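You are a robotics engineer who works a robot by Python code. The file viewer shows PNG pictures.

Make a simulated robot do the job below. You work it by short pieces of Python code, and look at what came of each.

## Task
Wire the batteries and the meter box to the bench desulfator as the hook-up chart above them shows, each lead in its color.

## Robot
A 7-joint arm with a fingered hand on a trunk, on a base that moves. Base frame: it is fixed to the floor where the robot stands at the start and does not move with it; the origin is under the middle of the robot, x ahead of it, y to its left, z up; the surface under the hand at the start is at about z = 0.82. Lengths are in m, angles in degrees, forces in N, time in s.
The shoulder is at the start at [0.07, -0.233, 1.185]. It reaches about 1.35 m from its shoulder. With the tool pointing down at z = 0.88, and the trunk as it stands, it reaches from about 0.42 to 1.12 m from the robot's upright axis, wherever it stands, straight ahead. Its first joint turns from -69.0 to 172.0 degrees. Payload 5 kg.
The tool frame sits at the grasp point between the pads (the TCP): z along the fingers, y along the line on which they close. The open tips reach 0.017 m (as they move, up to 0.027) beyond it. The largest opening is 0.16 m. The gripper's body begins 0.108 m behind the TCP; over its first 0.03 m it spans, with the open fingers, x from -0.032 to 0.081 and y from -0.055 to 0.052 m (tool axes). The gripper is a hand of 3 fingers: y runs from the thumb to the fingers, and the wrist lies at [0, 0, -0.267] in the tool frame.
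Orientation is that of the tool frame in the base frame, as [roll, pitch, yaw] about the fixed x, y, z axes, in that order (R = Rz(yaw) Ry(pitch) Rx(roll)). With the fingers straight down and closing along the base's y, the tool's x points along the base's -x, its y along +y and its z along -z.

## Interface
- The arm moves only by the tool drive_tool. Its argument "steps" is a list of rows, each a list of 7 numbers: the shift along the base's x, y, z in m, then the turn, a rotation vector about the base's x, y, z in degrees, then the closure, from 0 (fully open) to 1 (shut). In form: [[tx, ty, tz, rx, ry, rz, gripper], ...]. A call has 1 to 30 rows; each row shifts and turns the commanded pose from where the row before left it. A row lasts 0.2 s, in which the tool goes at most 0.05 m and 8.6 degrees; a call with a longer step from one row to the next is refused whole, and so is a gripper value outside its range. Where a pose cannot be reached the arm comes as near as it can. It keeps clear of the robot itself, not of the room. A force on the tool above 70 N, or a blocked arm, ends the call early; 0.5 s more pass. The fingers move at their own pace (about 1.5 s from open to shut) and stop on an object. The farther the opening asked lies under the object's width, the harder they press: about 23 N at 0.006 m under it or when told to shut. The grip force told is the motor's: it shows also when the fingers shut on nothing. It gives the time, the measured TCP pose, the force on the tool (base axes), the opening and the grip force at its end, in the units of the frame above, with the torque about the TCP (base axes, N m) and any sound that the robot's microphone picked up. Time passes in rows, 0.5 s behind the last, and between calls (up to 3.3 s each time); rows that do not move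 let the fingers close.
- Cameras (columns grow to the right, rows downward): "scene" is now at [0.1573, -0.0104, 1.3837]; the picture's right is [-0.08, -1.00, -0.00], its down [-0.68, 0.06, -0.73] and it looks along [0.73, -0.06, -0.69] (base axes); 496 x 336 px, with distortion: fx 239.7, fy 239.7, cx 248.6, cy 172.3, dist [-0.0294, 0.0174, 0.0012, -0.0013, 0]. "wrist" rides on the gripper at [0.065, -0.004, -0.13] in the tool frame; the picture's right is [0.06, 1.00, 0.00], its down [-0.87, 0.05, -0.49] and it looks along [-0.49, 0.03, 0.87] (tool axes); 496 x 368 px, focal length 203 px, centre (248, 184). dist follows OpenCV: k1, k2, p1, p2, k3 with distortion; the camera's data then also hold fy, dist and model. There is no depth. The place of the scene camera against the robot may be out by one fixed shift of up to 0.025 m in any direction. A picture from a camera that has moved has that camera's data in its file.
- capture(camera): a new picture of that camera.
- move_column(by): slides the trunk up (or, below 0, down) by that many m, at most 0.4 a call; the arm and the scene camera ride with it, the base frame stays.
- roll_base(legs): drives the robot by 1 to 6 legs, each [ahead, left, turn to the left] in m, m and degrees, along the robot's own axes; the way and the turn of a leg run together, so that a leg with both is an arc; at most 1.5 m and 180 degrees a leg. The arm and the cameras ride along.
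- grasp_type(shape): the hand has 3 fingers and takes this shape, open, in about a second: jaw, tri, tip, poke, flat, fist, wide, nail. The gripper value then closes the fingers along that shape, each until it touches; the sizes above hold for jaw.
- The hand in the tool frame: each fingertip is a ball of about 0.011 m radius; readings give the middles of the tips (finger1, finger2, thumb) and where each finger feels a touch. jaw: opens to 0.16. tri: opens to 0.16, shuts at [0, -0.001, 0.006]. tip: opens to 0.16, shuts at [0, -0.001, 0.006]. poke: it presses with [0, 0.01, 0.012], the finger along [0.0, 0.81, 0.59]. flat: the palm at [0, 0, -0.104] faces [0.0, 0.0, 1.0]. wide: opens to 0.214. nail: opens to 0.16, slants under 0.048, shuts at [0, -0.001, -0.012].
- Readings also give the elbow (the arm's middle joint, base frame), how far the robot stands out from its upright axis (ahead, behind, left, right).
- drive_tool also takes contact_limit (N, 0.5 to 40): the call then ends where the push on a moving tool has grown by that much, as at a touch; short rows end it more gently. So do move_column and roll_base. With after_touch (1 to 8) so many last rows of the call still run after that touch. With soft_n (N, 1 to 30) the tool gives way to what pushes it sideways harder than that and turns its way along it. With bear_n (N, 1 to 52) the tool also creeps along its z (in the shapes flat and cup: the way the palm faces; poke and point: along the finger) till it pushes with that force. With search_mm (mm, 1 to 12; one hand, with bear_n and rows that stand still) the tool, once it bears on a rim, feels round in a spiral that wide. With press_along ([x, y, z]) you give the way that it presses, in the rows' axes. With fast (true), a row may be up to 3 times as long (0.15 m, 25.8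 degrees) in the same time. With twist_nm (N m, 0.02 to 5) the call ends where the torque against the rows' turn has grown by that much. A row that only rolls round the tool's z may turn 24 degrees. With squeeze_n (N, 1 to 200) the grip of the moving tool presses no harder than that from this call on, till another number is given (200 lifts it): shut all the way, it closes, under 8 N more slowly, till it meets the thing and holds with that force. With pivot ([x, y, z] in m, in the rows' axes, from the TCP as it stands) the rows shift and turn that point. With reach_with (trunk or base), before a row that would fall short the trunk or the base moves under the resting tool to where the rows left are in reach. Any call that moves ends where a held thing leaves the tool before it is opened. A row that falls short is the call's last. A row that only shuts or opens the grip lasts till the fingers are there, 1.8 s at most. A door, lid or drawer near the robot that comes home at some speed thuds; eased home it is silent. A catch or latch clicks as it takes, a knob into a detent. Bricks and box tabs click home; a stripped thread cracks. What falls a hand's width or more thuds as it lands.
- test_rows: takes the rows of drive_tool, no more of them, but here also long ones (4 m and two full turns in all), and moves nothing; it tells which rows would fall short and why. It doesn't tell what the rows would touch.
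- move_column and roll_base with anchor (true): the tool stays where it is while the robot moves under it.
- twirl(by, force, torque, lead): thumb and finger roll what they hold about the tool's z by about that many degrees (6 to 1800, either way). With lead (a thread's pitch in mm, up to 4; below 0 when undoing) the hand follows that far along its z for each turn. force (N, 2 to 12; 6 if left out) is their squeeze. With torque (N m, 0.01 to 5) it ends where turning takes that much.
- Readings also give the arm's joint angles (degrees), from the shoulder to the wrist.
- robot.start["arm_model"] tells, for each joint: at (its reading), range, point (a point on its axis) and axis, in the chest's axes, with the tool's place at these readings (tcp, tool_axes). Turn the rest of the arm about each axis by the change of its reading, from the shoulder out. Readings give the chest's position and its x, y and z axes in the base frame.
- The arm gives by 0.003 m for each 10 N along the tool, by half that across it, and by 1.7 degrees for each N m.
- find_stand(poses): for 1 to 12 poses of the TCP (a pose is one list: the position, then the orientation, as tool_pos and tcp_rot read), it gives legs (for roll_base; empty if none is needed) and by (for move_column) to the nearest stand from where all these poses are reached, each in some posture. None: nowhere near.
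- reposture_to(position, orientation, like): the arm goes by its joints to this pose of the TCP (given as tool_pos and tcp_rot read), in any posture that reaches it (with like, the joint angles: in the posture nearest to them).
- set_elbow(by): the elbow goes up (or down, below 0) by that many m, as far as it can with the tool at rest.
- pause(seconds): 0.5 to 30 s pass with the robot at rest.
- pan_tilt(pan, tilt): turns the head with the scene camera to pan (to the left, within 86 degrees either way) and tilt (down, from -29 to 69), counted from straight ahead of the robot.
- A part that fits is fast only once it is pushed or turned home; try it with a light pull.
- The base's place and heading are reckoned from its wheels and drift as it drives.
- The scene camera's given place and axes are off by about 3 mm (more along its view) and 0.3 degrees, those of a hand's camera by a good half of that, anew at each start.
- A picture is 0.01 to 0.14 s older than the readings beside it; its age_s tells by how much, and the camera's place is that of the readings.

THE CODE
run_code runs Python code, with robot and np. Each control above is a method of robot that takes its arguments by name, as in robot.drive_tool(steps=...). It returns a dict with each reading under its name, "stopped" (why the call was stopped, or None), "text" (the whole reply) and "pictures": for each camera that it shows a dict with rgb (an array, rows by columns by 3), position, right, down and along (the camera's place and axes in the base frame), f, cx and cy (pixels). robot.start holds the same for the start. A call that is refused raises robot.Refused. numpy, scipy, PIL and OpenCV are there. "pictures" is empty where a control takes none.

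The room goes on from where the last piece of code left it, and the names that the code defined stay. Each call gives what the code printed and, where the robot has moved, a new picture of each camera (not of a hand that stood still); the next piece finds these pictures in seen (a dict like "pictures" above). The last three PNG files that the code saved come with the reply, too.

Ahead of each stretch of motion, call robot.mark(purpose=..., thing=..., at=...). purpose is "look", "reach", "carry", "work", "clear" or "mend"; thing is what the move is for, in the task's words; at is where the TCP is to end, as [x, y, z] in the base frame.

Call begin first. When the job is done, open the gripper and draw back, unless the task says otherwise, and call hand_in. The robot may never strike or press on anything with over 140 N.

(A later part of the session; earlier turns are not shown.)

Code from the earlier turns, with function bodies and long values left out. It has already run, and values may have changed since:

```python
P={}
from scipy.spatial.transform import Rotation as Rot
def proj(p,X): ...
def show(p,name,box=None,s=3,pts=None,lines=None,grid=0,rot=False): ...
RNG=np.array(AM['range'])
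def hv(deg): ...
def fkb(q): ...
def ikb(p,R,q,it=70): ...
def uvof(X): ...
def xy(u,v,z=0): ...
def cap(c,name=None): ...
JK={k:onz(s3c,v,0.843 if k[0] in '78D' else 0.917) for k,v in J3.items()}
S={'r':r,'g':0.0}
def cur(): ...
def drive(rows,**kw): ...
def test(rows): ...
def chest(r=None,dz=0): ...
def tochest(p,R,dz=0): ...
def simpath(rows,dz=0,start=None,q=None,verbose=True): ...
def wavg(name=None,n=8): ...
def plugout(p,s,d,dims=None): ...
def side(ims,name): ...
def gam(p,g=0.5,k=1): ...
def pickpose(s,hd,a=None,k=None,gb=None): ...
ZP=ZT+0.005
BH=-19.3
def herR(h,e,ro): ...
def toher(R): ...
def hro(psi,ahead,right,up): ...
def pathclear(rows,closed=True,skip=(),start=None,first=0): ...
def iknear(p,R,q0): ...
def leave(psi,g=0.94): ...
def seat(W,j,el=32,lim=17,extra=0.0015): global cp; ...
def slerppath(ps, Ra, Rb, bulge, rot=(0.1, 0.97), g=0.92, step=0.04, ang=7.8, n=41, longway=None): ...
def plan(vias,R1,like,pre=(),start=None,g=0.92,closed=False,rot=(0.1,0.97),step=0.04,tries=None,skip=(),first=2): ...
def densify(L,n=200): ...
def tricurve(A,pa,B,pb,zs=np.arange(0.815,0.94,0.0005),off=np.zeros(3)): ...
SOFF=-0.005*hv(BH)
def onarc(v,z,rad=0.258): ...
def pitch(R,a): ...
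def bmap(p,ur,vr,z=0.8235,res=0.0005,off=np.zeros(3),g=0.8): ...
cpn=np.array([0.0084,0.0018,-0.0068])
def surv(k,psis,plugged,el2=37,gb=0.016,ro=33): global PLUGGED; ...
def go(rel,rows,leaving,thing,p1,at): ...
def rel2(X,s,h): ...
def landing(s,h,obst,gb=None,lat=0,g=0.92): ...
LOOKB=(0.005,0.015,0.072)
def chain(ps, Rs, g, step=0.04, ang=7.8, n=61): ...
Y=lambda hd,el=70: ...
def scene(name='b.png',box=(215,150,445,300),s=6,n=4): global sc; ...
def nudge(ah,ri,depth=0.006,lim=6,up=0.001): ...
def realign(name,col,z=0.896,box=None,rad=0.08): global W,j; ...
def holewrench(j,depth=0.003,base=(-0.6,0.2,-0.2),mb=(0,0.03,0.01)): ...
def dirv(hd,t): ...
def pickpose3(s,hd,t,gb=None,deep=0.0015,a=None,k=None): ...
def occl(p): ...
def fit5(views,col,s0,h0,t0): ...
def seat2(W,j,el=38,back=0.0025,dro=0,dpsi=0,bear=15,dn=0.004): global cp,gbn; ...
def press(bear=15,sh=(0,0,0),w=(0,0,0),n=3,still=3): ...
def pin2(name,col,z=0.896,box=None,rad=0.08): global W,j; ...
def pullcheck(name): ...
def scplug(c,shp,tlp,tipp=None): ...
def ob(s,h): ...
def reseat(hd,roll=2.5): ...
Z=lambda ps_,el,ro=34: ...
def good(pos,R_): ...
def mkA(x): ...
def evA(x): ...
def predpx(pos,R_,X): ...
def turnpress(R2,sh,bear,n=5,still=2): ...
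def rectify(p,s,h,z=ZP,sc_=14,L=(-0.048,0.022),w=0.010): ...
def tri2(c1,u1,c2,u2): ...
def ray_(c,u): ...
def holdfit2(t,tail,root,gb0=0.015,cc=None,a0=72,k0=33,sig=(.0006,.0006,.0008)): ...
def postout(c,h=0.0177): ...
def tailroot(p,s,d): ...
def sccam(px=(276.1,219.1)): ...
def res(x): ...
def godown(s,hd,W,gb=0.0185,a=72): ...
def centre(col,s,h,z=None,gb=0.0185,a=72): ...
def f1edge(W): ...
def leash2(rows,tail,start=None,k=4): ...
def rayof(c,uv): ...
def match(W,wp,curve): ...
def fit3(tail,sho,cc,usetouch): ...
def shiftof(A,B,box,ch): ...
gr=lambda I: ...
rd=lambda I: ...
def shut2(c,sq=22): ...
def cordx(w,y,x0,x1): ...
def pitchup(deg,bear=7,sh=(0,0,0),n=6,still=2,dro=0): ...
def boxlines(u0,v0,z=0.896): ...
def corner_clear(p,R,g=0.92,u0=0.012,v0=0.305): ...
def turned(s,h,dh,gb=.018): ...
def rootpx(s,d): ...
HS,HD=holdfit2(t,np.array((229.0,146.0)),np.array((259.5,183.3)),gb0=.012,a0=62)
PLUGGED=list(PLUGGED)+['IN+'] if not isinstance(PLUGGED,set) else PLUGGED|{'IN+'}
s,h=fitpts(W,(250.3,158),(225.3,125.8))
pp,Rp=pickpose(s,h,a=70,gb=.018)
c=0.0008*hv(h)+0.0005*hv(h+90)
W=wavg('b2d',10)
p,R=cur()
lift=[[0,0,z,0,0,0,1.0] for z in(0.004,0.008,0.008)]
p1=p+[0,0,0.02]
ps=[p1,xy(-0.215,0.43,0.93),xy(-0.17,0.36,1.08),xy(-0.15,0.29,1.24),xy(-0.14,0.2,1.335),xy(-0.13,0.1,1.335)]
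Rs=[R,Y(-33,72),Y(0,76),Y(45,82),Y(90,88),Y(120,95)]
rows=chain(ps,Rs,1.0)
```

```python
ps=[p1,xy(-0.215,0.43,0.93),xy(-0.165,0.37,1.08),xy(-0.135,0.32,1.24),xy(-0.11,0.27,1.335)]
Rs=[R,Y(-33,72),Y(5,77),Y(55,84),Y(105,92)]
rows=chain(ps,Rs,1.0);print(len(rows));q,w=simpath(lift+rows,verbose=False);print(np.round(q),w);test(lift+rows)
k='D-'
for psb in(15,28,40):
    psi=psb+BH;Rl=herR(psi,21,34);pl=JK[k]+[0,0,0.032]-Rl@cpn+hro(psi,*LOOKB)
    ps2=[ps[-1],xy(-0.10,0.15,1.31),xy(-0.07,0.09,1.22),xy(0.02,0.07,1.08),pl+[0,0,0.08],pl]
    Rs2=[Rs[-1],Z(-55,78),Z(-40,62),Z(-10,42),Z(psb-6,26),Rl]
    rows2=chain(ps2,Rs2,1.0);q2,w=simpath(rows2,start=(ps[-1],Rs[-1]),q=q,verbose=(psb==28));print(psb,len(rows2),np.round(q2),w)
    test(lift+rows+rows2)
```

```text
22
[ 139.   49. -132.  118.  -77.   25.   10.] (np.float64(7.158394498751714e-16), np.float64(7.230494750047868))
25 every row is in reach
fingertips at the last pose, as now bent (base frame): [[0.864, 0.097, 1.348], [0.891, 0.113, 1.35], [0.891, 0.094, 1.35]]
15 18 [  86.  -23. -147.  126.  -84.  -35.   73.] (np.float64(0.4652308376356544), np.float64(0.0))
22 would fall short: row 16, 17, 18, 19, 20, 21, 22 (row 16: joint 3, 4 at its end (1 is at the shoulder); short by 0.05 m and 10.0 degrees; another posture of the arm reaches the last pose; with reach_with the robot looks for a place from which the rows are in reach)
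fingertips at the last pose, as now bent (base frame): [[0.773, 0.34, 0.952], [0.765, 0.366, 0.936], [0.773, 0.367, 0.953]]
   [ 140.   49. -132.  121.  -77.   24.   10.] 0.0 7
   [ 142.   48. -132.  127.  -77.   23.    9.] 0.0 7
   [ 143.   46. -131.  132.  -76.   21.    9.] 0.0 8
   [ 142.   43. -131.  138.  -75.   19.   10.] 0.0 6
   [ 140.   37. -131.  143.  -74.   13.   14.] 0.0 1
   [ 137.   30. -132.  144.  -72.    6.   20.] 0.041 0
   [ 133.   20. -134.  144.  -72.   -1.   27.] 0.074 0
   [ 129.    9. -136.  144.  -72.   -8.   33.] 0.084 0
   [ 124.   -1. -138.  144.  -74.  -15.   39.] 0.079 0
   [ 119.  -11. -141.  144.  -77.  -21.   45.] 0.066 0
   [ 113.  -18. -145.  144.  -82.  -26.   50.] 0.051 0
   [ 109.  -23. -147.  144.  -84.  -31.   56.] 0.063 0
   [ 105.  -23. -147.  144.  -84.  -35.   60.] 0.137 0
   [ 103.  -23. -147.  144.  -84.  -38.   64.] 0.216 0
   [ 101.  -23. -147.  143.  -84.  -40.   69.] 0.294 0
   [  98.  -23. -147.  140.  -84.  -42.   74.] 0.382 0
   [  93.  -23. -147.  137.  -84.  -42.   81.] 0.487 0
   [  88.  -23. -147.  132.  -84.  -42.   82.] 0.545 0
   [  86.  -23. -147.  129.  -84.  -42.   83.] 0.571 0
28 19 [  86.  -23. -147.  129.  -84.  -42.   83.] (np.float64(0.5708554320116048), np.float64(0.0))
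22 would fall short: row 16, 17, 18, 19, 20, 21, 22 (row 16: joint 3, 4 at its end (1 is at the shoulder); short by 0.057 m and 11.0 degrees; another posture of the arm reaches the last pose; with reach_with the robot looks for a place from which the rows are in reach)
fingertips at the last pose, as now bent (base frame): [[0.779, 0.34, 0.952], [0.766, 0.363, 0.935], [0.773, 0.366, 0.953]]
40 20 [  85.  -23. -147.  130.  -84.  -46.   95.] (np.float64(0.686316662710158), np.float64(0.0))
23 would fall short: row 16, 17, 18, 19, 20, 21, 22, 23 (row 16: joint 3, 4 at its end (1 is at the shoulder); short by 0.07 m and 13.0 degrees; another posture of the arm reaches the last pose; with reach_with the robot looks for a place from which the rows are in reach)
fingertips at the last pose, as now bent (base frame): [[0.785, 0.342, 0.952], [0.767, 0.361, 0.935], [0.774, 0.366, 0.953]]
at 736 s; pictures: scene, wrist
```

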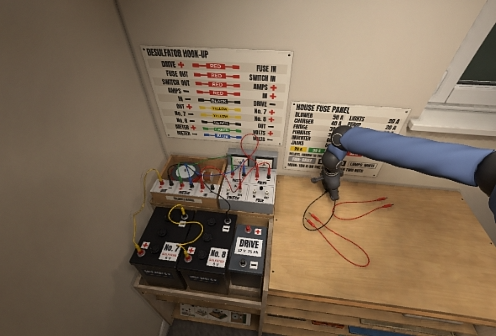

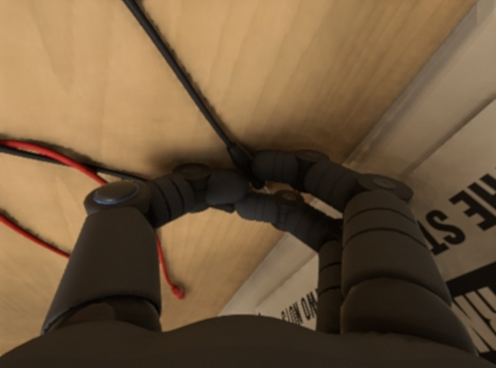

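```python
import time
psb=25;psi=psb+BH;Rl=herR(psi,21,34);pl=JK[k]+[0,0,0.032]-Rl@cpn+hro(psi,*LOOKB)
for like in([75,21,-123,100,-28,-95,-82],[80,19,-138,99,39,-66,-143],[60,40,-80,120,-30,-80,-80]):print(iknear(pl,Rl,like))
t0=time.time();out=[]
rng=np.random.default_rng(0)
while time.time()-t0<40:
    v1=rng.uniform(0.13,0.22);v2=rng.uniform(0.09,0.16);a1=rng.uniform(-70,-30);a2=rng.uniform(-60,10);e1=rng.uniform(80,110);e2=rng.uniform(60,100);a3=rng.uniform(-20,25);e3=rng.uniform(35,70)
    ps2=[ps[-1],xy(-0.10,v1,1.27),xy(-0.06,v2,1.15),xy(0.03,0.09,1.03),pl+[0,0,0.05],pl]
    Rs2=[Rs[-1],Z(a1,e1),Z(a2,e2),Z(a3,e3),Z(psb-2,25),Rl]
    rows2=chain(ps2,Rs2,1.0);q2,w=simpath(rows2,start=(ps[-1],Rs[-1]),q=q,verbose=False)
    out.append((-1000*w[0]+min(w[1],12)-0.3*len(rows2),np.round([v1*100,v2*100,a1,e1,a2,e2,a3,e3]),len(rows2),np.round(q2),np.round(w,3)))
out.sort(key=lambda x:-x[0]);print(len(out))
for o in out[:8]:print(o)
```

```text
(array([  79.4476,   17.0006, -147.    ,  130.0908,  -34.1705, -112.2353,  -62.5043]), np.float64(1.5273333657617109e-06))
(array([  79.5085,   16.9187, -147.    ,  130.0945,  -33.9982, -112.2239,  -62.5462]), np.float64(0.0014870011077875354))
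(array([  79.4478,   17.0003, -147.    ,  130.0908,  -34.1699, -112.2352,  -62.5045]), np.float64(6.839109114632325e-06))
351
(np.float64(-550.3035813272222), array([ 21.,  15., -56.,  82., -26.,  72.,  -2.,  48.]), 18, array([  86.,  -23., -147.,  128.,  -84.,  -40.,   80.]), array([0.545, 0.   ]))
(np.float64(-550.6034975656363), array([ 20.,   9., -55.,  86., -27.,  74., -10.,  45.]), 19, array([  86.,  -23., -147.,  128.,  -84.,  -40.,   80.]), array([0.545, 0.   ]))
(np.float64(-550.6035350404485), array([ 19.,  15., -48.,  91., -14.,  68.,  11.,  35.]), 19, array([  86.,  -23., -147.,  128.,  -84.,  -40.,   80.]), array([0.545, 0.   ]))
(np.float64(-550.6035524888216), array([ 21.,  11., -53.,  91., -20.,  78.,   7.,  36.]), 19, array([  86.,  -23., -147.,  128.,  -84.,  -40.,   80.]), array([0.545, 0.   ]))
(np.float64(-550.6036065900477), array([ 15.,  16., -39.,  85., -14.,  78.,   6.,  49.]), 19, array([  86.,  -23., -147.,  128.,  -84.,  -40.,   80.]), array([0.545, 0.   ]))
(np.float64(-550.6036093533478), array([ 13.,  11., -37.,  83., -27.,  61.,   4.,  44.]), 19, array([  86.,  -23., -147.,  128.,  -84.,  -40.,   80.]), array([0.545, 0.   ]))
(np.float64(-550.6036160865638), array([ 21.,  13., -58.,  81., -30.,  65.,  10.,  58.]), 19, array([  86.,  -23., -147.,  128.,  -84.,  -40.,   80.]), array([0.545, 0.   ]))
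(np.float64(-550.9033749585697), array([ 19.,  11., -42.,  81., -27.,  62.,  -7.,  38.]), 20, array([  86.,  -23., -147.,  128.,  -84.,  -40.,   80.]), array([0.545, 0.   ]))
at 736 s; pictures: none, as the robot has not moved
```

```python
def ikbest(p,R,n=60,dz=0,dx=(0,0,0)):
    pc,Rc=tochest(p-np.array(dx),R,dz);q0=rng.uniform([20,-10,-147,40,-80,-110,-170],[150,80,-20,140,80,110,170],(n,7))
    q,e,m,pts=ikb(np.repeat(pc[None],n,0),np.repeat(Rc[None],n,0),q0,80);m=np.where(e<1e-3,m,-1);i=np.argmax(m);return np.round(q[i]),round(m[i])
for kk in('D-','D+'):
  for psb in(-40,-20,0,15,30,46,60,75):
    o=[]
    for el in(20,36):
        R_=herR(psb+BH,el,34);p_=JK[kk]+[0,0,0.025]-R_@cpn;o.append(ikbest(p_,R_))
    print(kk,psb,o)
```

```text
D- -40 [(array([ 83., -23., 147., 128., -58.,  52.,  81.]), -1), (array([-12., -23., -26., 104.,  84.,  -8., 106.]), -1)]
D- -20 [(array([-20., -14., -34., 106.,  70.,  -1., 110.]), 9), (array([-19., -18., -31., 113.,  75., -18.,  99.]), 5)]
D- 0 [(array([-23.,   0., -38., 115.,  58., -12., 111.]), 23), (array([-21.,  -5., -35., 120.,  63., -31.,  99.]), 18)]
D- 15 [(array([-22.,  14., -41., 119.,  49., -19., 118.]), 25), (array([-20.,  10., -38., 124.,  53., -41., 107.]), 20)]
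D- 30 [(array([-13.,  32., -53., 121.,  45., -24., 132.]), 23), (array([ -7.,  33., -55., 126.,  46., -48., 131.]), 18)]
D- 46 [(array([  4.,  48., -72., 121.,  39., -22., 149.]), 23), (array([ -2.,  46., -55., 127.,  19., -43., 152.]), 17)]
D- 60 [(array([-25.,  22., -10., 120., -25., -14., 138.]), 24), (array([-21.,  23., -10., 125., -35., -36., 148.]), 19)]
D- 75 [(array([-18.,  31., -12., 116., -37.,  -6., 144.]), 28), (array([-13.,  32., -14., 122., -46., -26., 155.]), 17)]
D+ -40 [(array([  88.,  -23., -147.,   96.,   64., -115.,  172.]), -1), (array([  88.,  -13., -147.,   95.,  -84.,  -16.,   30.]), -1)]
D+ -20 [(array([ -8., -12., -28., 100.,  69., -10., 110.]), 11), (array([ -5., -15., -24., 105.,  74., -27.,  99.]), 8)]
D+ 0 [(array([-11.,   3., -33., 109.,  55., -22., 115.]), 26), (array([ -8.,  -0., -30., 113.,  61., -42., 104.]), 23)]
D+ 15 [(array([ -9.,  19., -39., 112.,  45., -28., 127.]), 32), (array([  4.,  28., -52., 116.,  55., -56., 132.]), 28)]
D+ 30 [(array([ -7.,  32., -42., 114.,  30., -28., 142.]), 30), (array([ -6.,  29., -34., 119.,  15., -50., 145.]), 25)]
D+ 46 [(array([-17.,  17.,  -9., 114., -17., -20., 139.]), 30), (array([-13.,  13.,  -5., 118., -31., -44., 145.]), 26)]
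D+ 60 [(array([-13.,  21.,  -5., 110., -36., -13., 143.]), 29), (array([ -8.,  20.,  -3., 114., -49., -35., 153.]), 19)]
D+ 75 [(array([ -5.,  31., -10., 104., -44.,  -2., 147.]), 25), (array([ -0.,  32., -12., 109., -54., -21., 157.]), 15)]
at 736 s; pictures: none, as the robot has not moved
```

```python
def ikfam(p,R,n=30,dz=0,dx=(0,0,0)):
    pc,Rc=tochest(p-np.array(dx),R,dz);q0=np.array([75,21,-123,110,-28,-90,-82])+rng.uniform(-1,1,(n,7))*[25,15,20,10,30,15,30]
    q,e,m,pts=ikb(np.repeat(pc[None],n,0),np.repeat(Rc[None],n,0),np.clip(q0,RNG[:,0],RNG[:,1]),80);m=np.where((e<1e-3)&(q[:,6]<20),m,-1);i=np.argmax(m);return np.round(q[i]).astype(int).tolist(),round(m[i])
print(RNG)
for kk in('D-','D+'):
  for dx in(0,-0.15):
   for psb in(15,30,46,60,75):
    o=[]
    for el in(20,34):
        R_=herR(psb+BH,el,34);p_=JK[kk]+[0,0,0.025]-R_@cpn;o.append(ikfam(p_,R_,dx=(dx,0,0)))
    print(kk,dx,psb,o)
```

```text
[[ -66.  170.]
 [ -23.  147.]
 [-147.  147.]
 [   2.  144.]
 [ -84.   84.]
 [-115.  115.]
 [-172.  172.]]
D- 0 15 [([61, 23, -130, 119, -44, -115, -64], -1), ([59, 30, -119, 124, -46, -103, -73], 12)]
D- 0 30 [([68, 18, -141, 120, -63, -115, -43], -1), ([73, 19, -138, 125, -67, -98, -41], 9)]
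D- 0 46 [([71, 14, -147, 118, -84, -115, -20], -1), ([80, 4, -147, 125, -84, -103, -4], -1)]
D- 0 60 [([76, 6, -147, 118, -84, -115, -2], -1), ([85, -4, -147, 127, -84, -115, 13], -1)]
D- 0 75 [([81, -3, -147, 118, -84, -115, 15], -1), ([90, -15, -147, 128, -84, -115, 30], -1)]
D- -0.15 15 [([71, 19, -131, 108, -53, -100, -52], 15), ([76, 24, -129, 113, -39, -85, -71], 18)]
D- -0.15 30 [([78, 8, -147, 107, -83, -100, -10], -1), ([70, 34, -136, 114, 47, -66, -161], 11)]
D- -0.15 46 [([83, -2, -147, 109, -84, -109, 16], -1), ([66, 44, -127, 115, 31, -46, -165], 7)]
D- -0.15 60 [([86, -6, -147, 109, -84, -115, 31], -1), ([68, 48, -125, 113, 21, -29, -167], 5)]
D- -0.15 75 [([68, 47, -133, 103, 35, -3, -172], -1), ([72, 49, -127, 109, 14, -12, -169], 3)]
D+ 0 15 [([71, 22, -133, 112, -57, -103, -46], 12), ([79, 23, -136, 116, -48, -85, -54], 11)]
D+ 0 30 [([76, 14, -147, 110, -84, -106, -11], -1), ([66, 40, -134, 117, 53, -61, -170], 2)]
D+ 0 46 [([81, 6, -147, 110, -84, -115, 11], -1), ([64, 49, -127, 117, 33, -42, -169], 3)]
D+ 0 60 [([66, 48, -137, 109, 48, -17, -172], -1), ([67, 53, -125, 115, 22, -26, -170], 2)]
D+ 0 75 [([69, 51, -136, 105, 37, 0, -172], -1), ([72, 54, -128, 111, 15, -9, -172], 0)]
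D+ -0.15 15 [([87, 9, -147, 101, -29, -82, -53], -1), ([67, 36, -117, 104, 12, -70, -133], 30)]
D+ -0.15 30 [([65, 36, -130, 99, 54, -50, -166], 6), ([66, 42, -117, 105, 18, -53, -148], 24)]
D+ -0.15 46 [([64, 43, -125, 99, 41, -29, -165], 7), ([67, 46, -117, 103, 15, -34, -155], 17)]
D+ -0.15 60 [([66, 46, -124, 95, 33, -11, -164], 8), ([70, 47, -120, 100, 11, -18, -159], 13)]
D+ -0.15 75 [([69, 46, -126, 89, 28, 7, -164], 8), ([75, 46, -124, 95, 9, 0, -163], 9)]
at 736 s; pictures: none, as the robot has not moved
```

```python
for kk in('D-','D+'):
  for dx,dy,dz in((0,0,0),(0,0,0.055),(0,0,-0.15),(-0.1,0,0),(-0.2,0,0)):
   for psb in(-30,-15,0,10):
    o=[]
    for el in(20,34):
        R_=herR(psb+BH,el,34);p_=JK[kk]+[0,0,0.025]-R_@cpn;o.append(ikfam(p_,R_,dx=(dx,dy,0),dz=dz))
    if o[0][1]>0:print(kk,dx,dz,psb,o)
```

```text
D- -0.1 0 0 [([59, 24, -118, 110, -29, -112, -80], 3), ([54, 31, -105, 115, -23, -101, -98], 14)]
D- -0.1 0 10 [([64, 23, -125, 112, -44, -108, -66], 7), ([63, 30, -115, 117, -37, -94, -82], 21)]
D- -0.2 0 -15 [([56, 22, -107, 97, -14, -110, -97], 5), ([48, 26, -90, 101, -11, -103, -112], 12)]
D- -0.2 0 0 [([64, 23, -117, 102, -32, -102, -79], 13), ([57, 30, -102, 106, -21, -92, -103], 23)]
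D- -0.2 0 10 [([72, 19, -128, 104, -47, -96, -59], 19), ([70, 28, -118, 108, -30, -84, -86], 29)]
D+ 0 0 0 [([62, 28, -119, 110, -35, -108, -74], 7), ([57, 35, -107, 115, -26, -96, -94], 19)]
D+ 0 0 10 [([68, 25, -128, 111, -50, -105, -57], 10), ([70, 31, -122, 116, -44, -89, -70], 25)]
D+ 0 0.055 -15 [([53, 24, -113, 100, -18, -112, -87], 3), ([48, 30, -100, 105, -12, -103, -102], 12)]
D+ 0 0.055 0 [([60, 24, -122, 103, -39, -106, -67], 9), ([59, 31, -114, 109, -30, -94, -83], 21)]
D+ 0 0.055 10 [([66, 21, -132, 104, -53, -103, -49], 12), ([72, 24, -132, 110, -44, -87, -59], 15)]
D+ 0 -0.15 0 [([64, 35, -108, 125, -26, -112, -96], 3), ([51, 41, -88, 128, -13, -103, -123], 12)]
D+ 0 -0.15 10 [([70, 36, -114, 127, -42, -106, -81], 9), ([51, 44, -86, 130, -30, -94, -113], 14)]
D+ -0.1 0 -15 [([58, 25, -107, 97, -18, -107, -95], 8), ([49, 30, -90, 101, -12, -99, -113], 16)]
D+ -0.1 0 0 [([67, 25, -120, 101, -37, -98, -72], 17), ([60, 33, -103, 105, -31, -87, -93], 28)]
D+ -0.1 0 10 [([77, 18, -136, 103, -51, -92, -48], 11), ([71, 33, -124, 108, 1, -79, -114], 23)]
D+ -0.2 0 -30 [([54, 18, -95, 78, -8, -106, -107], 9), ([47, 21, -78, 83, -9, -101, -118], 14)]
D+ -0.2 0 -15 [([61, 22, -106, 86, -14, -97, -100], 18), ([50, 27, -85, 90, -18, -91, -113], 24)]
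D+ -0.2 0 0 [([73, 21, -125, 91, -30, -86, -76], 22), ([64, 30, -103, 95, -28, -78, -97], 37)]
D+ -0.2 0 10 [([77, 22, -141, 94, 30, -79, -124], 6), ([65, 34, -109, 98, -1, -70, -124], 38)]
at 736 s; pictures: none, as the robot has not moved
```

```python
seenpos={}
for n,pic in P.items():
    try:
        if pic['rgb'].shape[0]==336:seenpos.setdefault((tuple(np.round(pic['position'],1)),tuple(np.round(pic['along'],1))),[]).append(n)
    except Exception as ex:pass
for a_,b_ in seenpos.items():print([list(map(float,x)) for x in a_],b_[:6])
for kk,pss in(('IN-',(25,34)),('SWI',(0,4)),('FUI',(20,27)),('FUO',(20,30))):
   for psb in pss:
    o=[]
    for el in(20,38):
        R_=herR(psb+BH,el,34);p_=JK[kk]+[0,0,0.025]-R_@cpn;o.append(ikfam(p_,R_,dx=(-0.19,0,0)))
    print(kk,psb,o)
for u,v,hd in((-0.495,0.455,-70),(-0.513,0.417,-70),(-0.135,0.29,50),(-0.22,0.1,-90)):
    pp,Rp=pickpose(xy(u,v,ZP),hd+BH,a=70,gb=.018);print(u,v,hd,ikbest(pp,Rp,dx=(-0.19,0,0)),ikfam(pp,Rp,dx=(-0.19,0,0)))
print(np.round(uvof(np.array([0.228,0.46,0])),2),np.round(uvof(np.array([0.04,0.46,0])),2))
```

```text
[[0.2, -0.0, 1.4], [0.7, -0.1, -0.7]] ['s0']
[[0.2, 0.0, 1.4], [0.9, 0.3, -0.4]] ['s1']
[[0.4, 0.5, 1.4], [0.9, 0.4, -0.4]] ['s2']
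[[0.4, 0.4, 1.4], [0.7, -0.1, -0.7]] ['s3', 's4']
[[0.4, 0.4, 1.7], [0.7, -0.1, -0.7]] ['s5', 's6', 's7', 's8', 's9', 's10']
IN- 25 [([70, 21, -115, 76, 16, -51, -139], 32), ([70, 23, -98, 77, -20, -45, -126], 46)]
IN- 34 [([70, 24, -115, 77, 18, -40, -143], 29), ([72, 25, -103, 77, -16, -36, -131], 41)]
SWI 0 [([70, 19, -111, 77, -3, -76, -116], 36), ([60, 21, -81, 77, -30, -70, -117], 44)]
SWI 4 [([71, 20, -114, 78, 3, -72, -121], 33), ([62, 23, -85, 78, -29, -66, -117], 46)]
FUI 20 [([70, 36, -117, 89, 26, -52, -145], 27), ([69, 39, -100, 90, -16, -48, -126], 46)]
FUI 27 [([70, 38, -117, 89, 26, -43, -148], 24), ([70, 41, -102, 90, -13, -41, -132], 40)]
FUO 20 [([69, 41, -117, 91, 29, -50, -148], 24), ([69, 44, -101, 93, -14, -46, -128], 44)]
FUO 30 [([69, 44, -116, 91, 27, -37, -151], 21), ([71, 46, -104, 93, -10, -36, -136], 36)]
-0.495 0.455 -70 (array([ 42.,  22.,   8.,  42.,  40., -77., -24.]), 38) ([90, 29, -147, 43, -34, 36, -172], -1)
-0.513 0.417 -70 (array([ 37.,  21.,  10.,  49.,  49., -79., -34.]), 35) ([94, 34, -147, 53, -36, 27, -172], -1)
-0.135 0.29 50 (array([ 69.,  53., -99.,  84., -43.,  -9.,  32.]), 41) ([23, -6, 29, 86, 10, -93, -121], 17)
-0.22 0.1 -90 (array([  87.,   38., -130.,   98.,  -69.,  -12., -154.]), 15) ([87, 38, -130, 98, -69, -12, -154], 15)
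[ 0.01 -0.47  0.  ] [-0.05 -0.64  0.  ]
at 736 s; pictures: none, as the robot has not moved
```

```python
robot.mark(purpose="look", thing="floor behind the base", at=list(map(float,cur()[0])))
r=robot.pan_tilt(pan=86,tilt=62)
c=cap('scene');
pts=[np.array([0.04+0.28*np.cos(a),0.46+0.28*np.sin(a),0]) for a in np.linspace(0,2*np.pi,40)]
print([np.round(proj(c,x)) for x in pts[10:26:3]])
side([show(gam(c,.6),None,(0,0,496,336),2,grid=50,lines=[np.array([proj(c,x) for x in pts])])],'a.png')
```

```text
[array([207., 268.]), array([187., 275.]), array([170., 292.]), array([162., 316.]), array([163., 343.]), array([176., 365.])]
at 739 s; pictures: scene, wrist, a.png
```

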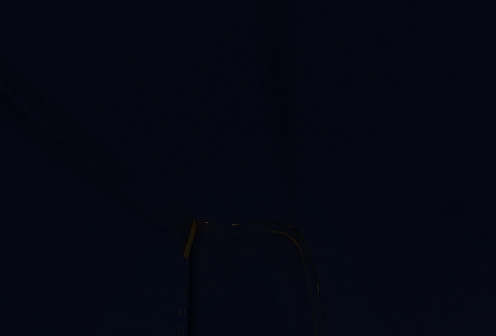

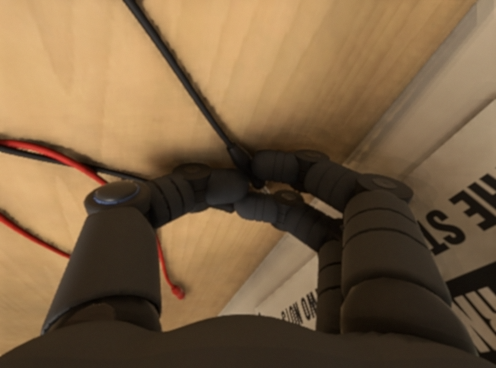

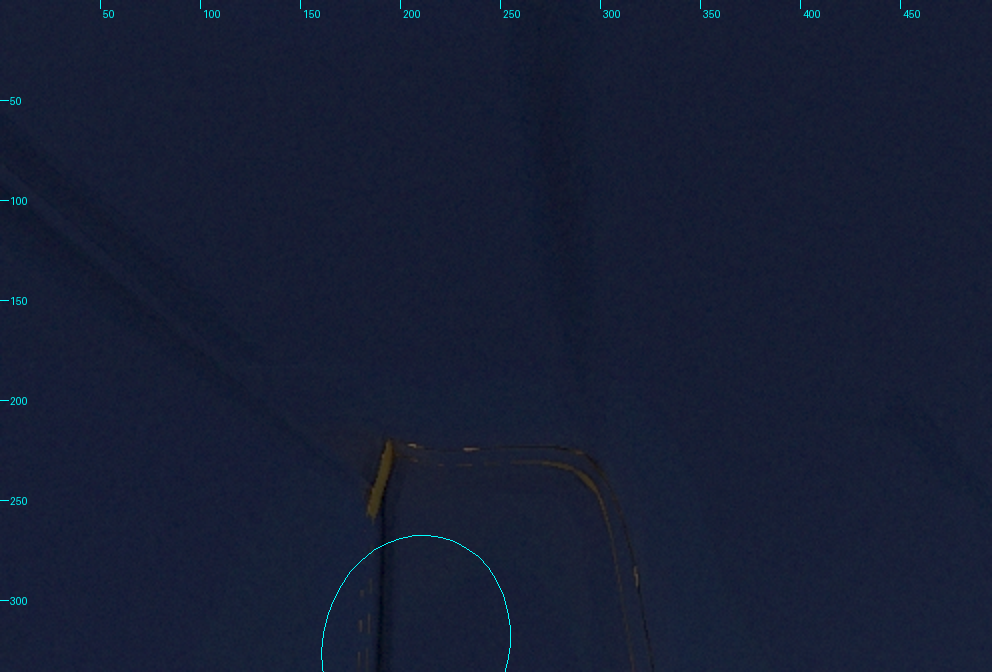

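```python
C0=np.array([0.228,0.46,0])
def xf(p,R,d,th):
    Rz=Rot.from_euler('z',-th,degrees=True).as_matrix();return C0+Rz@(p-np.array([d[0],d[1],0])-C0),Rz@R
for d,th in(((0,0),-20),((0,0),-35),((-0.07,-0.12),0),((-0.07,-0.12),-20),((-0.1,-0.06),-20),((-0.08,0),-20),((-0.05,-0.05),-30)):
  print('stand',d,th)
  for kk,pss in(('D-',(0,10,20)),('D+',(10,20)),('IN-',(34,)),('SWI',(2,)),('FUO',(30,))):
   o=[]
   for psb in pss:
        R_=herR(psb+BH,20,34);p_=JK[kk]+[0,0,0.025]-R_@cpn;o.append((psb,)+ikfam(*xf(p_,R_,d,th)))
   print('  ',kk,o)
```

```text
stand (0, 0) -20
   D- [(0, [59, 7, -125, 110, -35, -114, -78], 1), (10, [63, 6, -130, 112, -48, -110, -65], 5), (20, [69, 2, -138, 113, -60, -108, -49], 7)]
   D+ [(10, [75, 0, -137, 103, -53, -94, -49], 10), (20, [83, -14, -147, 105, -64, -89, -22], -1)]
   IN- [(34, [72, 9, -125, 90, 28, -49, -151], 21)]
   SWI [(2, [74, 2, -122, 91, -16, -85, -99], 25)]
   FUO [(30, [72, 30, -128, 103, 39, -42, -162], 10)]
stand (0, 0) -35
   D- [(0, [60, -5, -128, 105, -45, -109, -72], 6), (10, [66, -9, -134, 107, -57, -104, -57], 11), (20, [72, -17, -144, 108, -69, -100, -36], 3)]
   D+ [(10, [82, -19, -147, 99, -29, -85, -63], -1), (20, [93, -23, -147, 104, 1, -81, -71], -1)]
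   IN- [(34, [69, -5, -123, 83, 21, -42, -152], 18)]
   SWI [(2, [70, -11, -125, 83, 9, -78, -126], 12)]
   FUO [(30, [72, 14, -126, 96, 30, -38, -158], 14)]
stand (-0.07, -0.12) 0
   D- [(0, [56, 13, -117, 105, -19, -115, -91], -1), (10, [60, 14, -121, 108, -31, -112, -81], 3), (20, [64, 13, -126, 110, -45, -108, -67], 7)]
   D+ [(10, [68, 16, -123, 101, -40, -98, -71], 17), (20, [77, 8, -137, 103, -52, -92, -48], 10)]
   IN- [(34, [72, 17, -122, 88, 25, -57, -145], 25)]
   SWI [(2, [68, 12, -108, 85, -29, -89, -92], 26)]
   FUO [(30, [75, 34, -134, 103, 48, -55, -157], 13)]
stand (-0.07, -0.12) -20
   D- [(0, [57, -3, -120, 98, -31, -110, -86], 5), (10, [62, -4, -125, 101, -42, -104, -74], 11), (20, [69, -9, -134, 103, -53, -98, -57], 13)]
   D+ [(10, [74, -7, -133, 93, -32, -88, -75], 14), (20, [83, -13, -147, 97, -8, -82, -83], -1)]
   IN- [(34, [69, -3, -119, 76, 18, -48, -145], 20)]
   SWI [(2, [67, -8, -116, 74, -3, -81, -119], 15)]
   FUO [(30, [72, 16, -126, 94, 32, -49, -154], 18)]
stand (-0.1, -0.06) -20
   D- [(0, [60, 1, -121, 99, -34, -106, -82], 9), (10, [67, -2, -128, 102, -46, -100, -67], 15), (20, [75, -10, -140, 103, -56, -94, -46], 7)]
   D+ [(10, [78, -5, -140, 94, -19, -84, -80], 7), (20, [69, 5, -139, 93, 53, -67, -158], 8)]
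   IN- [(34, [69, 1, -118, 75, 17, -43, -145], 24)]
   SWI [(2, [69, -4, -116, 74, 1, -76, -122], 19)]
   FUO [(30, [72, 20, -123, 91, 28, -42, -152], 20)]
stand (-0.08, 0) -20
   D- [(0, [62, 6, -123, 104, -38, -106, -77], 9), (10, [68, 2, -131, 106, -50, -101, -60], 14), (20, [76, -6, -142, 107, -63, -97, -38], 5)]
   D+ [(10, [82, -5, -145, 98, -27, -84, -66], 2), (20, [92, -13, -147, 103, 4, -80, -78], -1)]
   IN- [(34, [70, 6, -120, 80, 20, -42, -147], 25)]
   SWI [(2, [71, 1, -119, 80, 2, -77, -120], 24)]
   FUO [(30, [72, 26, -123, 94, 29, -38, -155], 17)]
stand (-0.05, -0.05) -30
   D- [(0, [59, -6, -124, 100, -40, -107, -78], 8), (10, [66, -9, -131, 103, -51, -101, -63], 14), (20, [74, -18, -143, 104, -61, -95, -42], 4)]
   D+ [(10, [79, -14, -143, 95, -17, -84, -81], 4), (20, [68, -2, -141, 94, 56, -65, -163], 6)]
   IN- [(34, [68, -6, -120, 76, 18, -42, -149], 17)]
   SWI [(2, [68, -12, -120, 76, 6, -77, -126], 11)]
   FUO [(30, [72, 13, -125, 92, 28, -41, -154], 18)]
at 739 s; pictures: none, as the robot has not moved
```

```python
r=robot.pan_tilt(pan=-12,tilt=39);S['r']=r
p,R=cur();p1=p+[0,0,0.02]
ps=[p1,xy(-0.215,0.43,0.93),xy(-0.165,0.37,1.08),xy(-0.13,0.32,1.24),xy(-0.09,0.27,1.335)]
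Rs=[R,Y(-33,72),Y(5,77),Y(55,84),Y(105,92)]
rows=chain(ps,Rs,1.0);q,w=simpath(lift+rows,verbose=False);print(len(rows),np.round(q),w);test(lift+rows)
robot.mark(purpose="carry", thing="black lead to DRIVE minus", at=list(map(float,JK['D-']+[0,0,0.03])))
r=drive(lift+rows)
scene('b.png',(230,60,430,300),4,8)
```

```text
22 [ 139.   47. -131.  117.  -76.   25.   12.] (np.float64(7.005142917993208e-16), np.float64(8.270756821321086))
25 every row is in reach
fingertips at the last pose, as now bent (base frame): [[0.871, 0.116, 1.347], [0.898, 0.132, 1.349], [0.897, 0.113, 1.35]]
pos [0.8887, 0.1202, 1.3349] rot [-178.9, -1.0, -130.0] F [-0.4, 0.2, -0.3] M [0.06, -0.02, -0.02] open 0.0003 gf 22.0 q [136.7, 48.8, -127.3, 117.8, -78.3, 24.5, 11.6] STOP: None
    fingertips: [[0.0147, 0.0116, -0.0109], [-0.0149, 0.0016, -0.0147], [0.0002, -0.0085, -0.0129]]
    touch: [[0.0105, 0.0062, -0.0081], -, [0.0036, -0.0012, -0.0068]]
    joints allow a turn about the tool's z of: [160.0, -180.0]
noise 0.7770809867495235
at 747 s; pictures: scene, wrist, b.png
```

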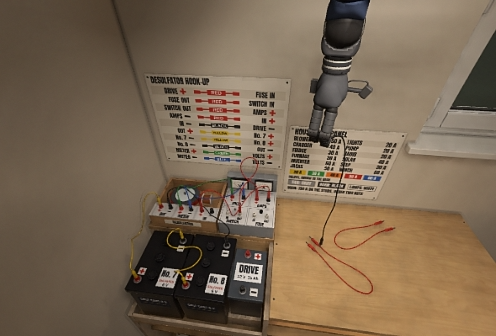

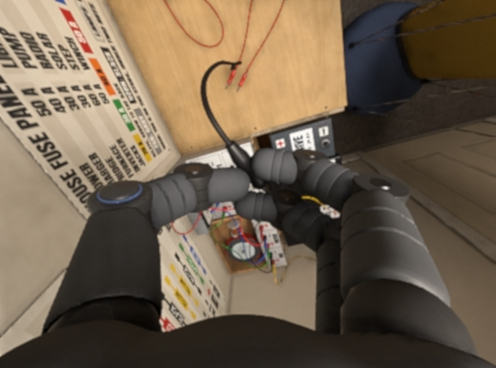

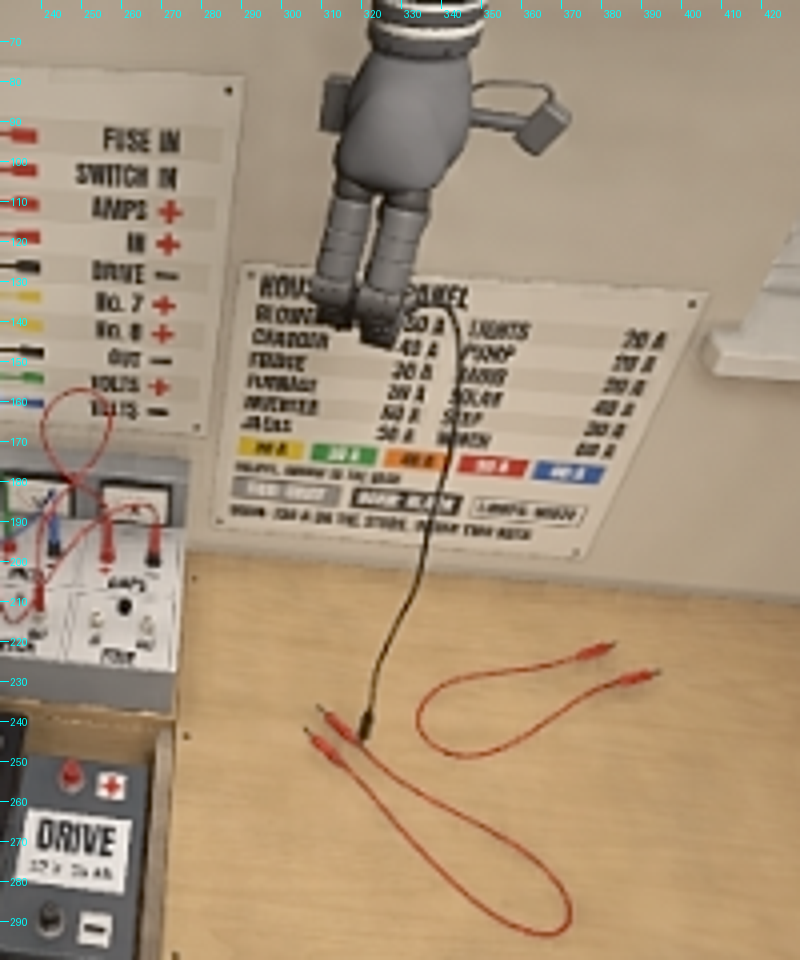

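```python
W=wavg('b2hang',8);sc=scene('b.png',(300,222,340,262),20,10)
side([show(gam(W,.8),None,(205,45,265,105),14,grid=10)],'a.png')
```

```text
noise 0.7061111818640264
at 748 s; pictures: b.png, a.png
```

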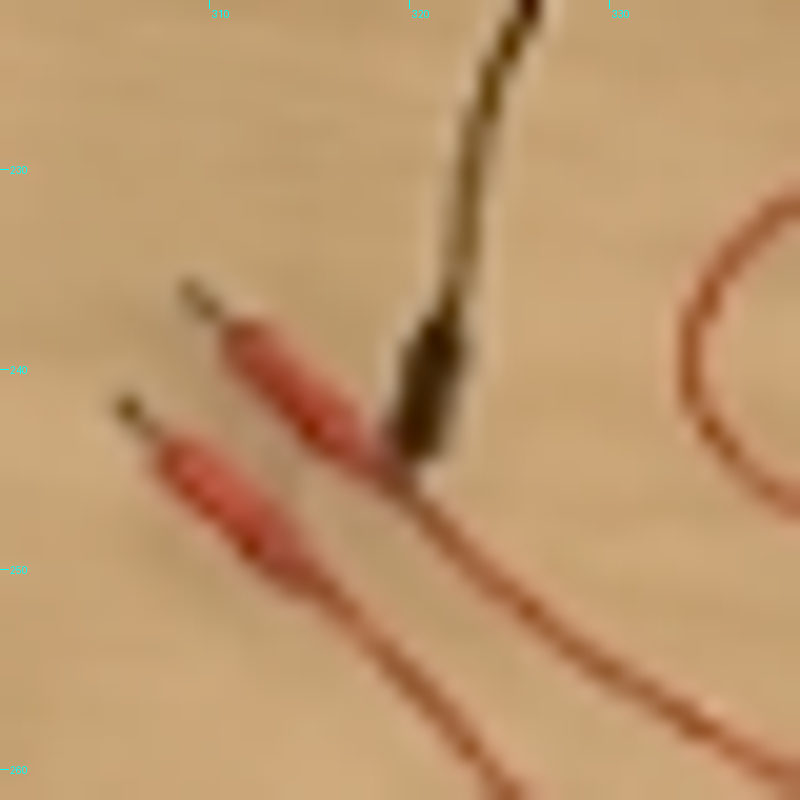

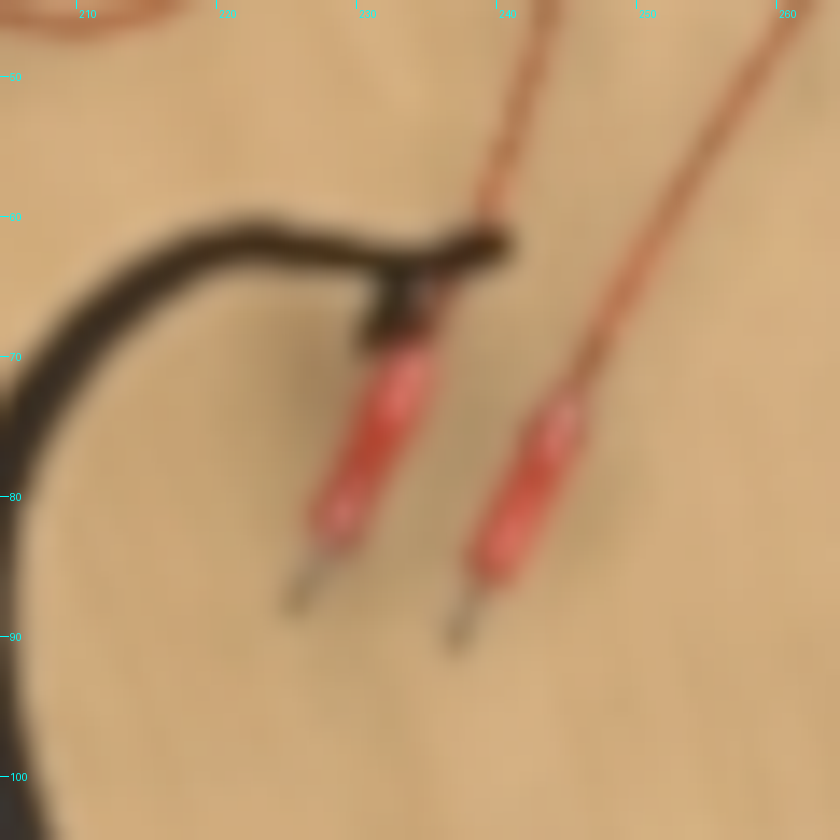

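```python
for nm,a_,b_ in(('red tip',(309,236),(225.3,88.3)),('red tip2',(305.8,241.7),(237,91)),('red shoulder',(311.3,238.3),(228,83)),('black shoulder',(320.2,244.5),(231.7,68.5)),('black tail',(322,237),(235,63.5))):
    X,e_=tri2(sc,a_,W,b_);print(nm,np.round(uvof(X),3),round(e_,1))
```

```text
red tip [-0.138  0.329  0.837] 3.0
red tip2 [-0.122  0.299  0.838] 1.9
red shoulder [-0.147  0.318  0.838] 4.5
black shoulder [-0.18   0.296  0.834] 1.3
black tail [-0.179  0.281  0.902] 9.7
at 748 s; pictures: none, as the robot has not moved
```

```python
r=drive([[0,0,0.012,0,0,0,1.0],[0,0,0.018,0,0,0,1.0]])
t0=S['r']['clock']
r=robot.roll_base(legs=[[-0.19,0,0]]);S['r']=r;print(r['text'][:900]);print(r['clock']-t0)
W=wavg('b2hang2',6);sc=scene('b.png',(200,60,440,336),4,8);print(uvof(cur()[0]))
```

```text
pos [0.8893, 0.1194, 1.3663] rot [-178.9, -1.0, -130.1] F [0.1, 0.3, -1.1] M [0.04, 0.02, 0.01] open 0.0003 gf 21.5 q [141.2, 47.2, -130.2, 117.1, -77.4, 27.8, 10.9] STOP: None
    fingertips: [[0.0147, 0.0116, -0.0109], [-0.0147, 0.0026, -0.0147], [0.0002, -0.0085, -0.0129]]
    touch: [[0.0112, 0.006, -0.0073], -, [0.004, -0.0022, -0.0066]]
    joints allow a turn about the tool's z of: [160.0, -180.0]
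clock: 750.9
tool_pos: [0.7049, 0.1179, 1.363]
tcp_rot: [-179.0, -1.2, -130.3]
ft_force: [-1.1, -0.3, -0.7]
moment: [0.03, -0.03, -0.02]
opening: 0.0003
gripper_force: 21.9
shape: nail
fingertips: [[0.0147, 0.0116, -0.0109], [-0.0147, 0.0026, -0.0147], [0.0002, -0.0085, -0.0129]]
touch: [[0.0104, 0.0063, -0.0079], -, [0.0035, -0.0008, -0.0071]]
joint angles: [141.0, 47.0, -130.3, 116.8, -77.4, 27.8, 10.8]
elbow: [0.3851, -0.168, 1.789]
trunk travel left (down, up): [-0.882, 0.058]
robot x, y, heading: [0.0453, 0.4631, -0.0]
stands out: [0.731, 0.28, 0.28, 0.731]
chest position: [0.0513, 0.4539, 1.492]
chest axes: [[1.0, -0.0018, -0.0057], [0.0019, 1.0, 0.0047], [0.0056, -0.0047, 1.0]]
head pan, tilt: [-12.1, 39.1]
1.7999999999999545
noise 1.146201980340683
[-0.1529  0.0964  1.363 ]
at 752 s; pictures: scene, wrist, b.png
```

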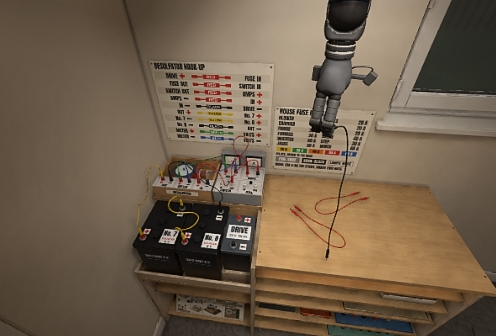

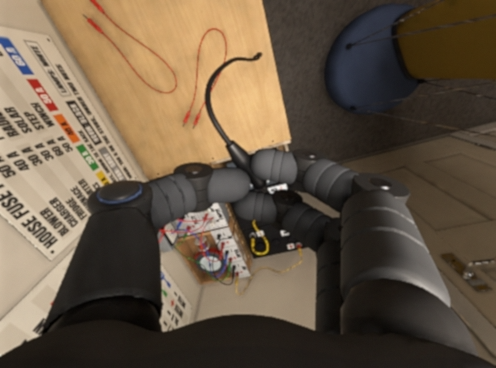

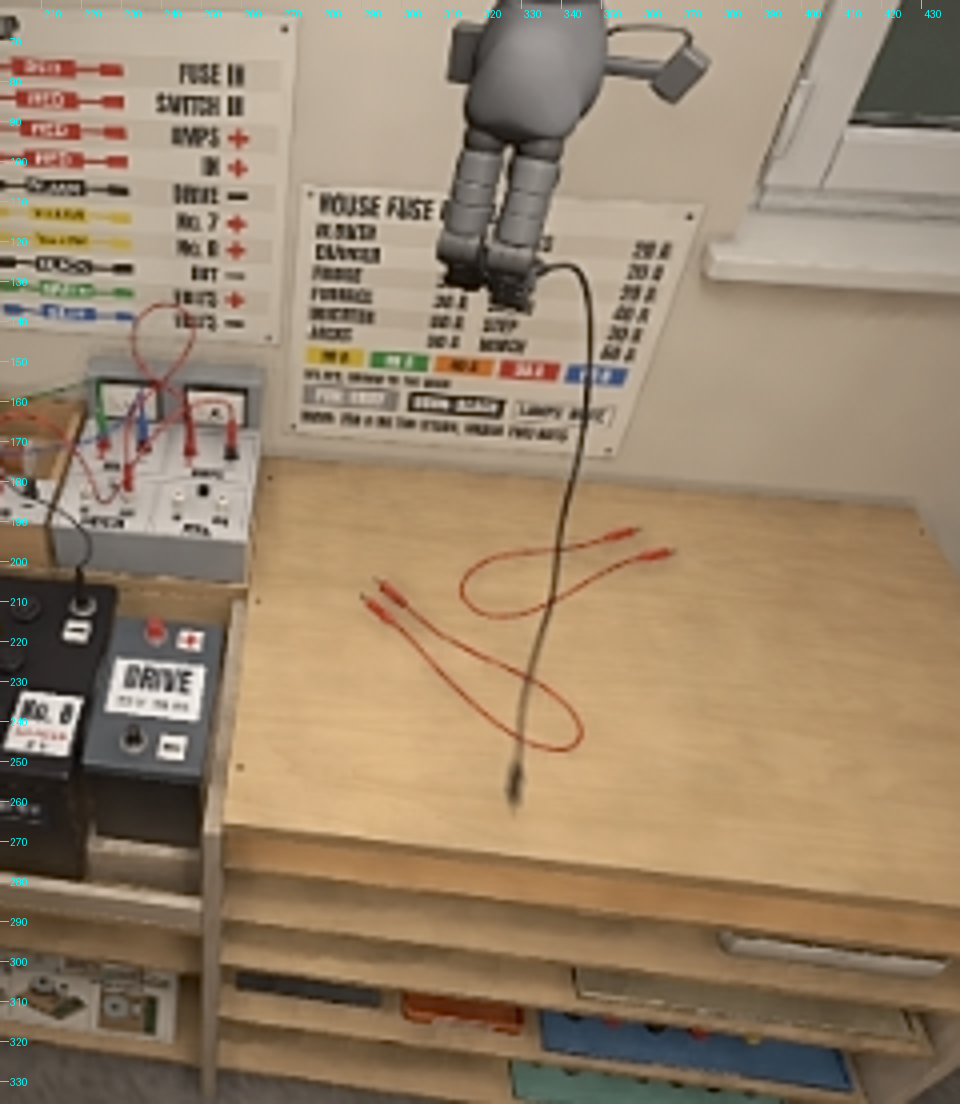

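```python
sc=scene('b.png',(210,165,270,255),11,12)
for kk in('D-','D+','FUI','FUO','SWI','IN-'):print(kk,np.round(proj(sc,JK[kk]-SOFF),1))
p,R=cur();k='D-';psb=10;psi=psb+BH;Rl=herR(psi,21,34);pl=JK[k]+[0,0,0.032]-Rl@cpn+hro(psi,*LOOKB)
t0=time.time();out=[];q=np.array(S['r']['joint angles'])
while time.time()-t0<25:
    a1=rng.uniform(-75,-45);e1=rng.uniform(70,95);a2=rng.uniform(-65,-20);e2=rng.uniform(50,85);a3=rng.uniform(-40,5);e3=rng.uniform(30,60)
    ps2=[p,xy(-0.11,0.11,1.29),xy(-0.035,0.11,1.17),xy(0.05,0.095,1.03),pl+[0,0,0.05],pl]
    Rs2=[R,Z(a1,e1),Z(a2,e2),Z(a3,e3),Z(psb-3,25),Rl]
    rows2=chain(ps2,Rs2,1.0);q2,w=simpath(rows2,verbose=False)
    out.append((-1000*w[0]+min(w[1],12)-0.5*len(rows2)-0.02*a2,np.round([a1,e1,a2,e2,a3,e3]),len(rows2),np.round(q2),np.round(w,3),rows2))
out.sort(key=lambda x:-x[0]);print(len(out))
for o in out[:5]:print(o[:5])
rows=out[0][5];test(rows);print(pathclear(rows,True,(),(p,R),0)[1])
```

```text
noise 0.7746039399791248
D- [233.  241.2]
D+ [239.  215.7]
FUI [244.7 183.9]
FUO [255.7 184.8]
SWI [221.4 182. ]
IN- [207.2 180.4]
279
(np.float64(-352.7186336278988), array([-67.,  76., -48.,  63., -11.,  39.]), 17, array([  93.,  -21., -147.,  113.,  -84.,  -55.,   36.]), array([0.345, 0.   ]))
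(np.float64(-352.77648457279236), array([-73.,  73., -45.,  63., -16.,  40.]), 17, array([  93.,  -21., -147.,  113.,  -84.,  -55.,   36.]), array([0.345, 0.   ]))
(np.float64(-352.8561919550513), array([-61.,  90., -41.,  66.,  -9.,  35.]), 17, array([  93.,  -21., -147.,  113.,  -84.,  -55.,   36.]), array([0.345, 0.   ]))
(np.float64(-352.8811478418861), array([-55.,  85., -40.,  63., -10.,  30.]), 17, array([  93.,  -21., -147.,  113.,  -84.,  -55.,   36.]), array([0.345, 0.   ]))
(np.float64(-353.00610573607054), array([-57.,  71., -34.,  58.,  -1.,  33.]), 17, array([  93.,  -21., -147.,  113.,  -84.,  -55.,   36.]), array([0.345, 0.   ]))
17 would fall short: row 14, 15, 16, 17 (row 14: joint 3, 5 at its end (1 is at the shoulder); short by 0.017 m and 6.0 degrees; another posture of the arm reaches the last pose; with reach_with the robot looks for a place from which the rows are in reach)
fingertips at the last pose, as now bent (base frame): [[0.768, 0.342, 0.953], [0.761, 0.368, 0.936], [0.77, 0.368, 0.953]]
('D-', (0.07, 'f2m'))
at 757 s; pictures: scene, wrist, b.png
```

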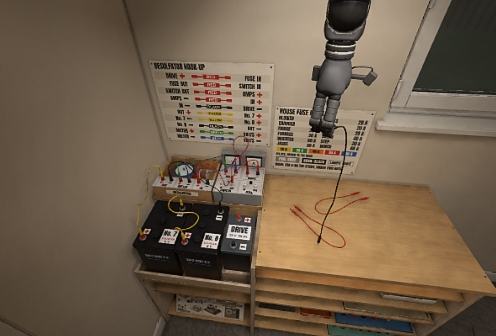

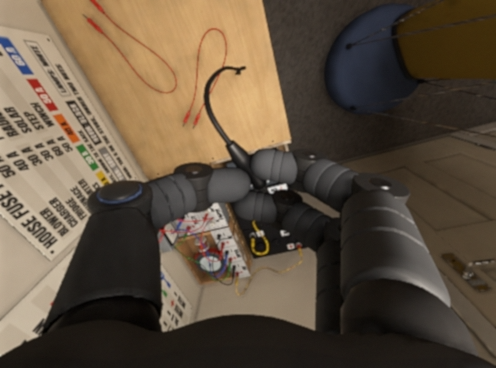

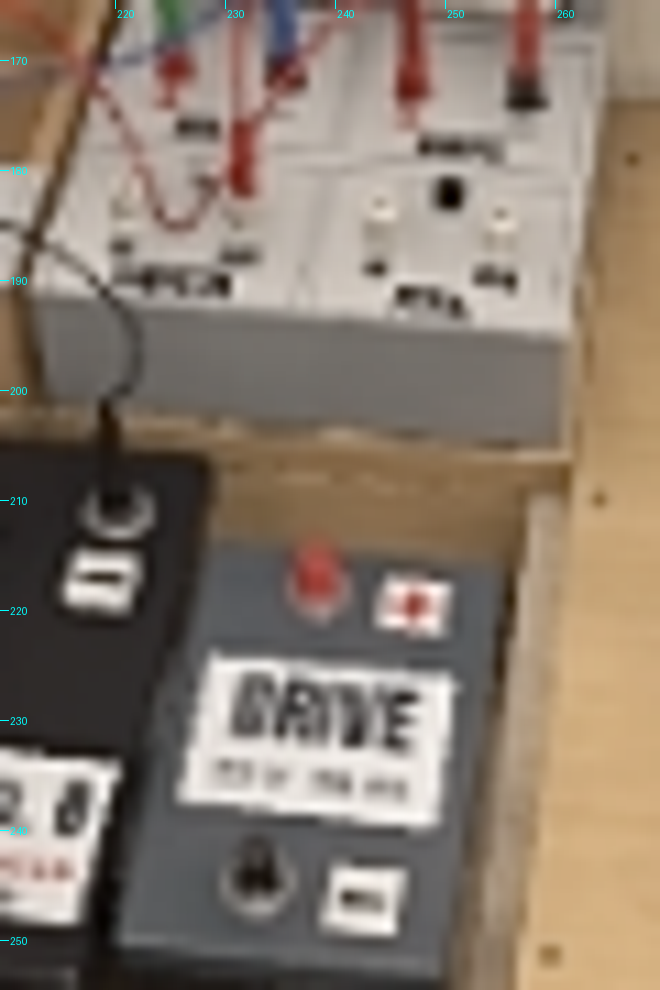

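```python
simpath(rows)
q0=np.array(S['r']['joint angles'],float);q1,_=ikfam(pl,Rl);print(q1,_)
c_,C_=chest(None,0)
for t in np.linspace(0,1,11):
    qq=q0+(np.array(q1)-q0)*t;pp_,RR_,pts_,axs_=fkb(qq[None]);pw=c_+C_@pp_[0];Rw=C_@RR_[0];h_=toher(Rw);td=-(Rw@HD)
    print(np.round(uvof(pw),2),'head %.0f el %.0f roll %.0f'%(h_[0]-BH,h_[1],h_[2]),'tail hd %.0f up %.2f'%(np.degrees(np.arctan2(td[1],td[0]))-BH,td[2]))
```

```text
[ 139.   44. -132.  116.  -76.   26.   10.] 0.0 8
   [ 136.   38. -133.  116.  -75.   22.   10.] 0.0 9
   [ 133.   33. -134.  116.  -74.   19.    9.] 0.0 10
   [ 130.   28. -135.  116.  -74.   14.    9.] 0.0 10
   [ 127.   24. -135.  116.  -73.   10.    9.] 0.0 11
   [ 124.   20. -135.  116.  -73.    5.    8.] 0.0 11
   [ 120.   16. -136.  117.  -73.   -1.    8.] 0.0 11
   [ 117.   13. -137.  117.  -74.   -8.    7.] 0.0 10
   [ 115.    9. -138.  118.  -75.  -15.    7.] 0.0 9
   [ 112.    6. -139.  118.  -76.  -22.    7.] 0.0 8
   [ 109.    3. -141.  119.  -78.  -29.    9.] 0.0 6
   [ 106.   -0. -143.  119.  -81.  -36.   11.] 0.0 3
   [ 104.   -4. -146.  119.  -83.  -43.   14.] 0.0 1
   [ 102.   -9. -147.  118.  -84.  -48.   18.] 0.065 0
   [  99.  -15. -147.  117.  -84.  -53.   25.] 0.176 0
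   [  95.  -20. -147.  115.  -84.  -55.   34.] 0.302 0
   [  93.  -21. -147.  113.  -84.  -55.   36.] 0.345 0
[73, 27, -120, 114, -44, -98, -71] 17
[-0.15  0.09  1.37] head -61 el 88 roll 50 tail hd -79 up 0.47
[-0.13  0.14  1.31] head -19 el 81 roll 80 tail hd -71 up 0.54
[-0.1   0.17  1.25] head -10 el 74 roll 78 tail hd -64 up 0.61
[-0.07  0.2   1.2 ] head -4 el 67 roll 73 tail hd -57 up 0.68
[-0.03  0.21  1.15] head 2 el 60 roll 68 tail hd -51 up 0.75
[0.   0.22 1.1 ] head 6 el 53 roll 62 tail hd -47 up 0.82
[0.03 0.21 1.06] head 9 el 46 roll 57 tail hd -45 up 0.88
[0.06 0.19 1.02] head 12 el 40 roll 52 tail hd -46 up 0.94
[0.08 0.17 0.99] head 13 el 33 roll 46 tail hd -53 up 0.97
[0.1  0.13 0.97] head 12 el 27 roll 40 tail hd -78 up 0.99
[0.1  0.09 0.95] head 10 el 21 roll 34 tail hd -149 up 0.99
at 757 s; pictures: none, as the robot has not moved
```

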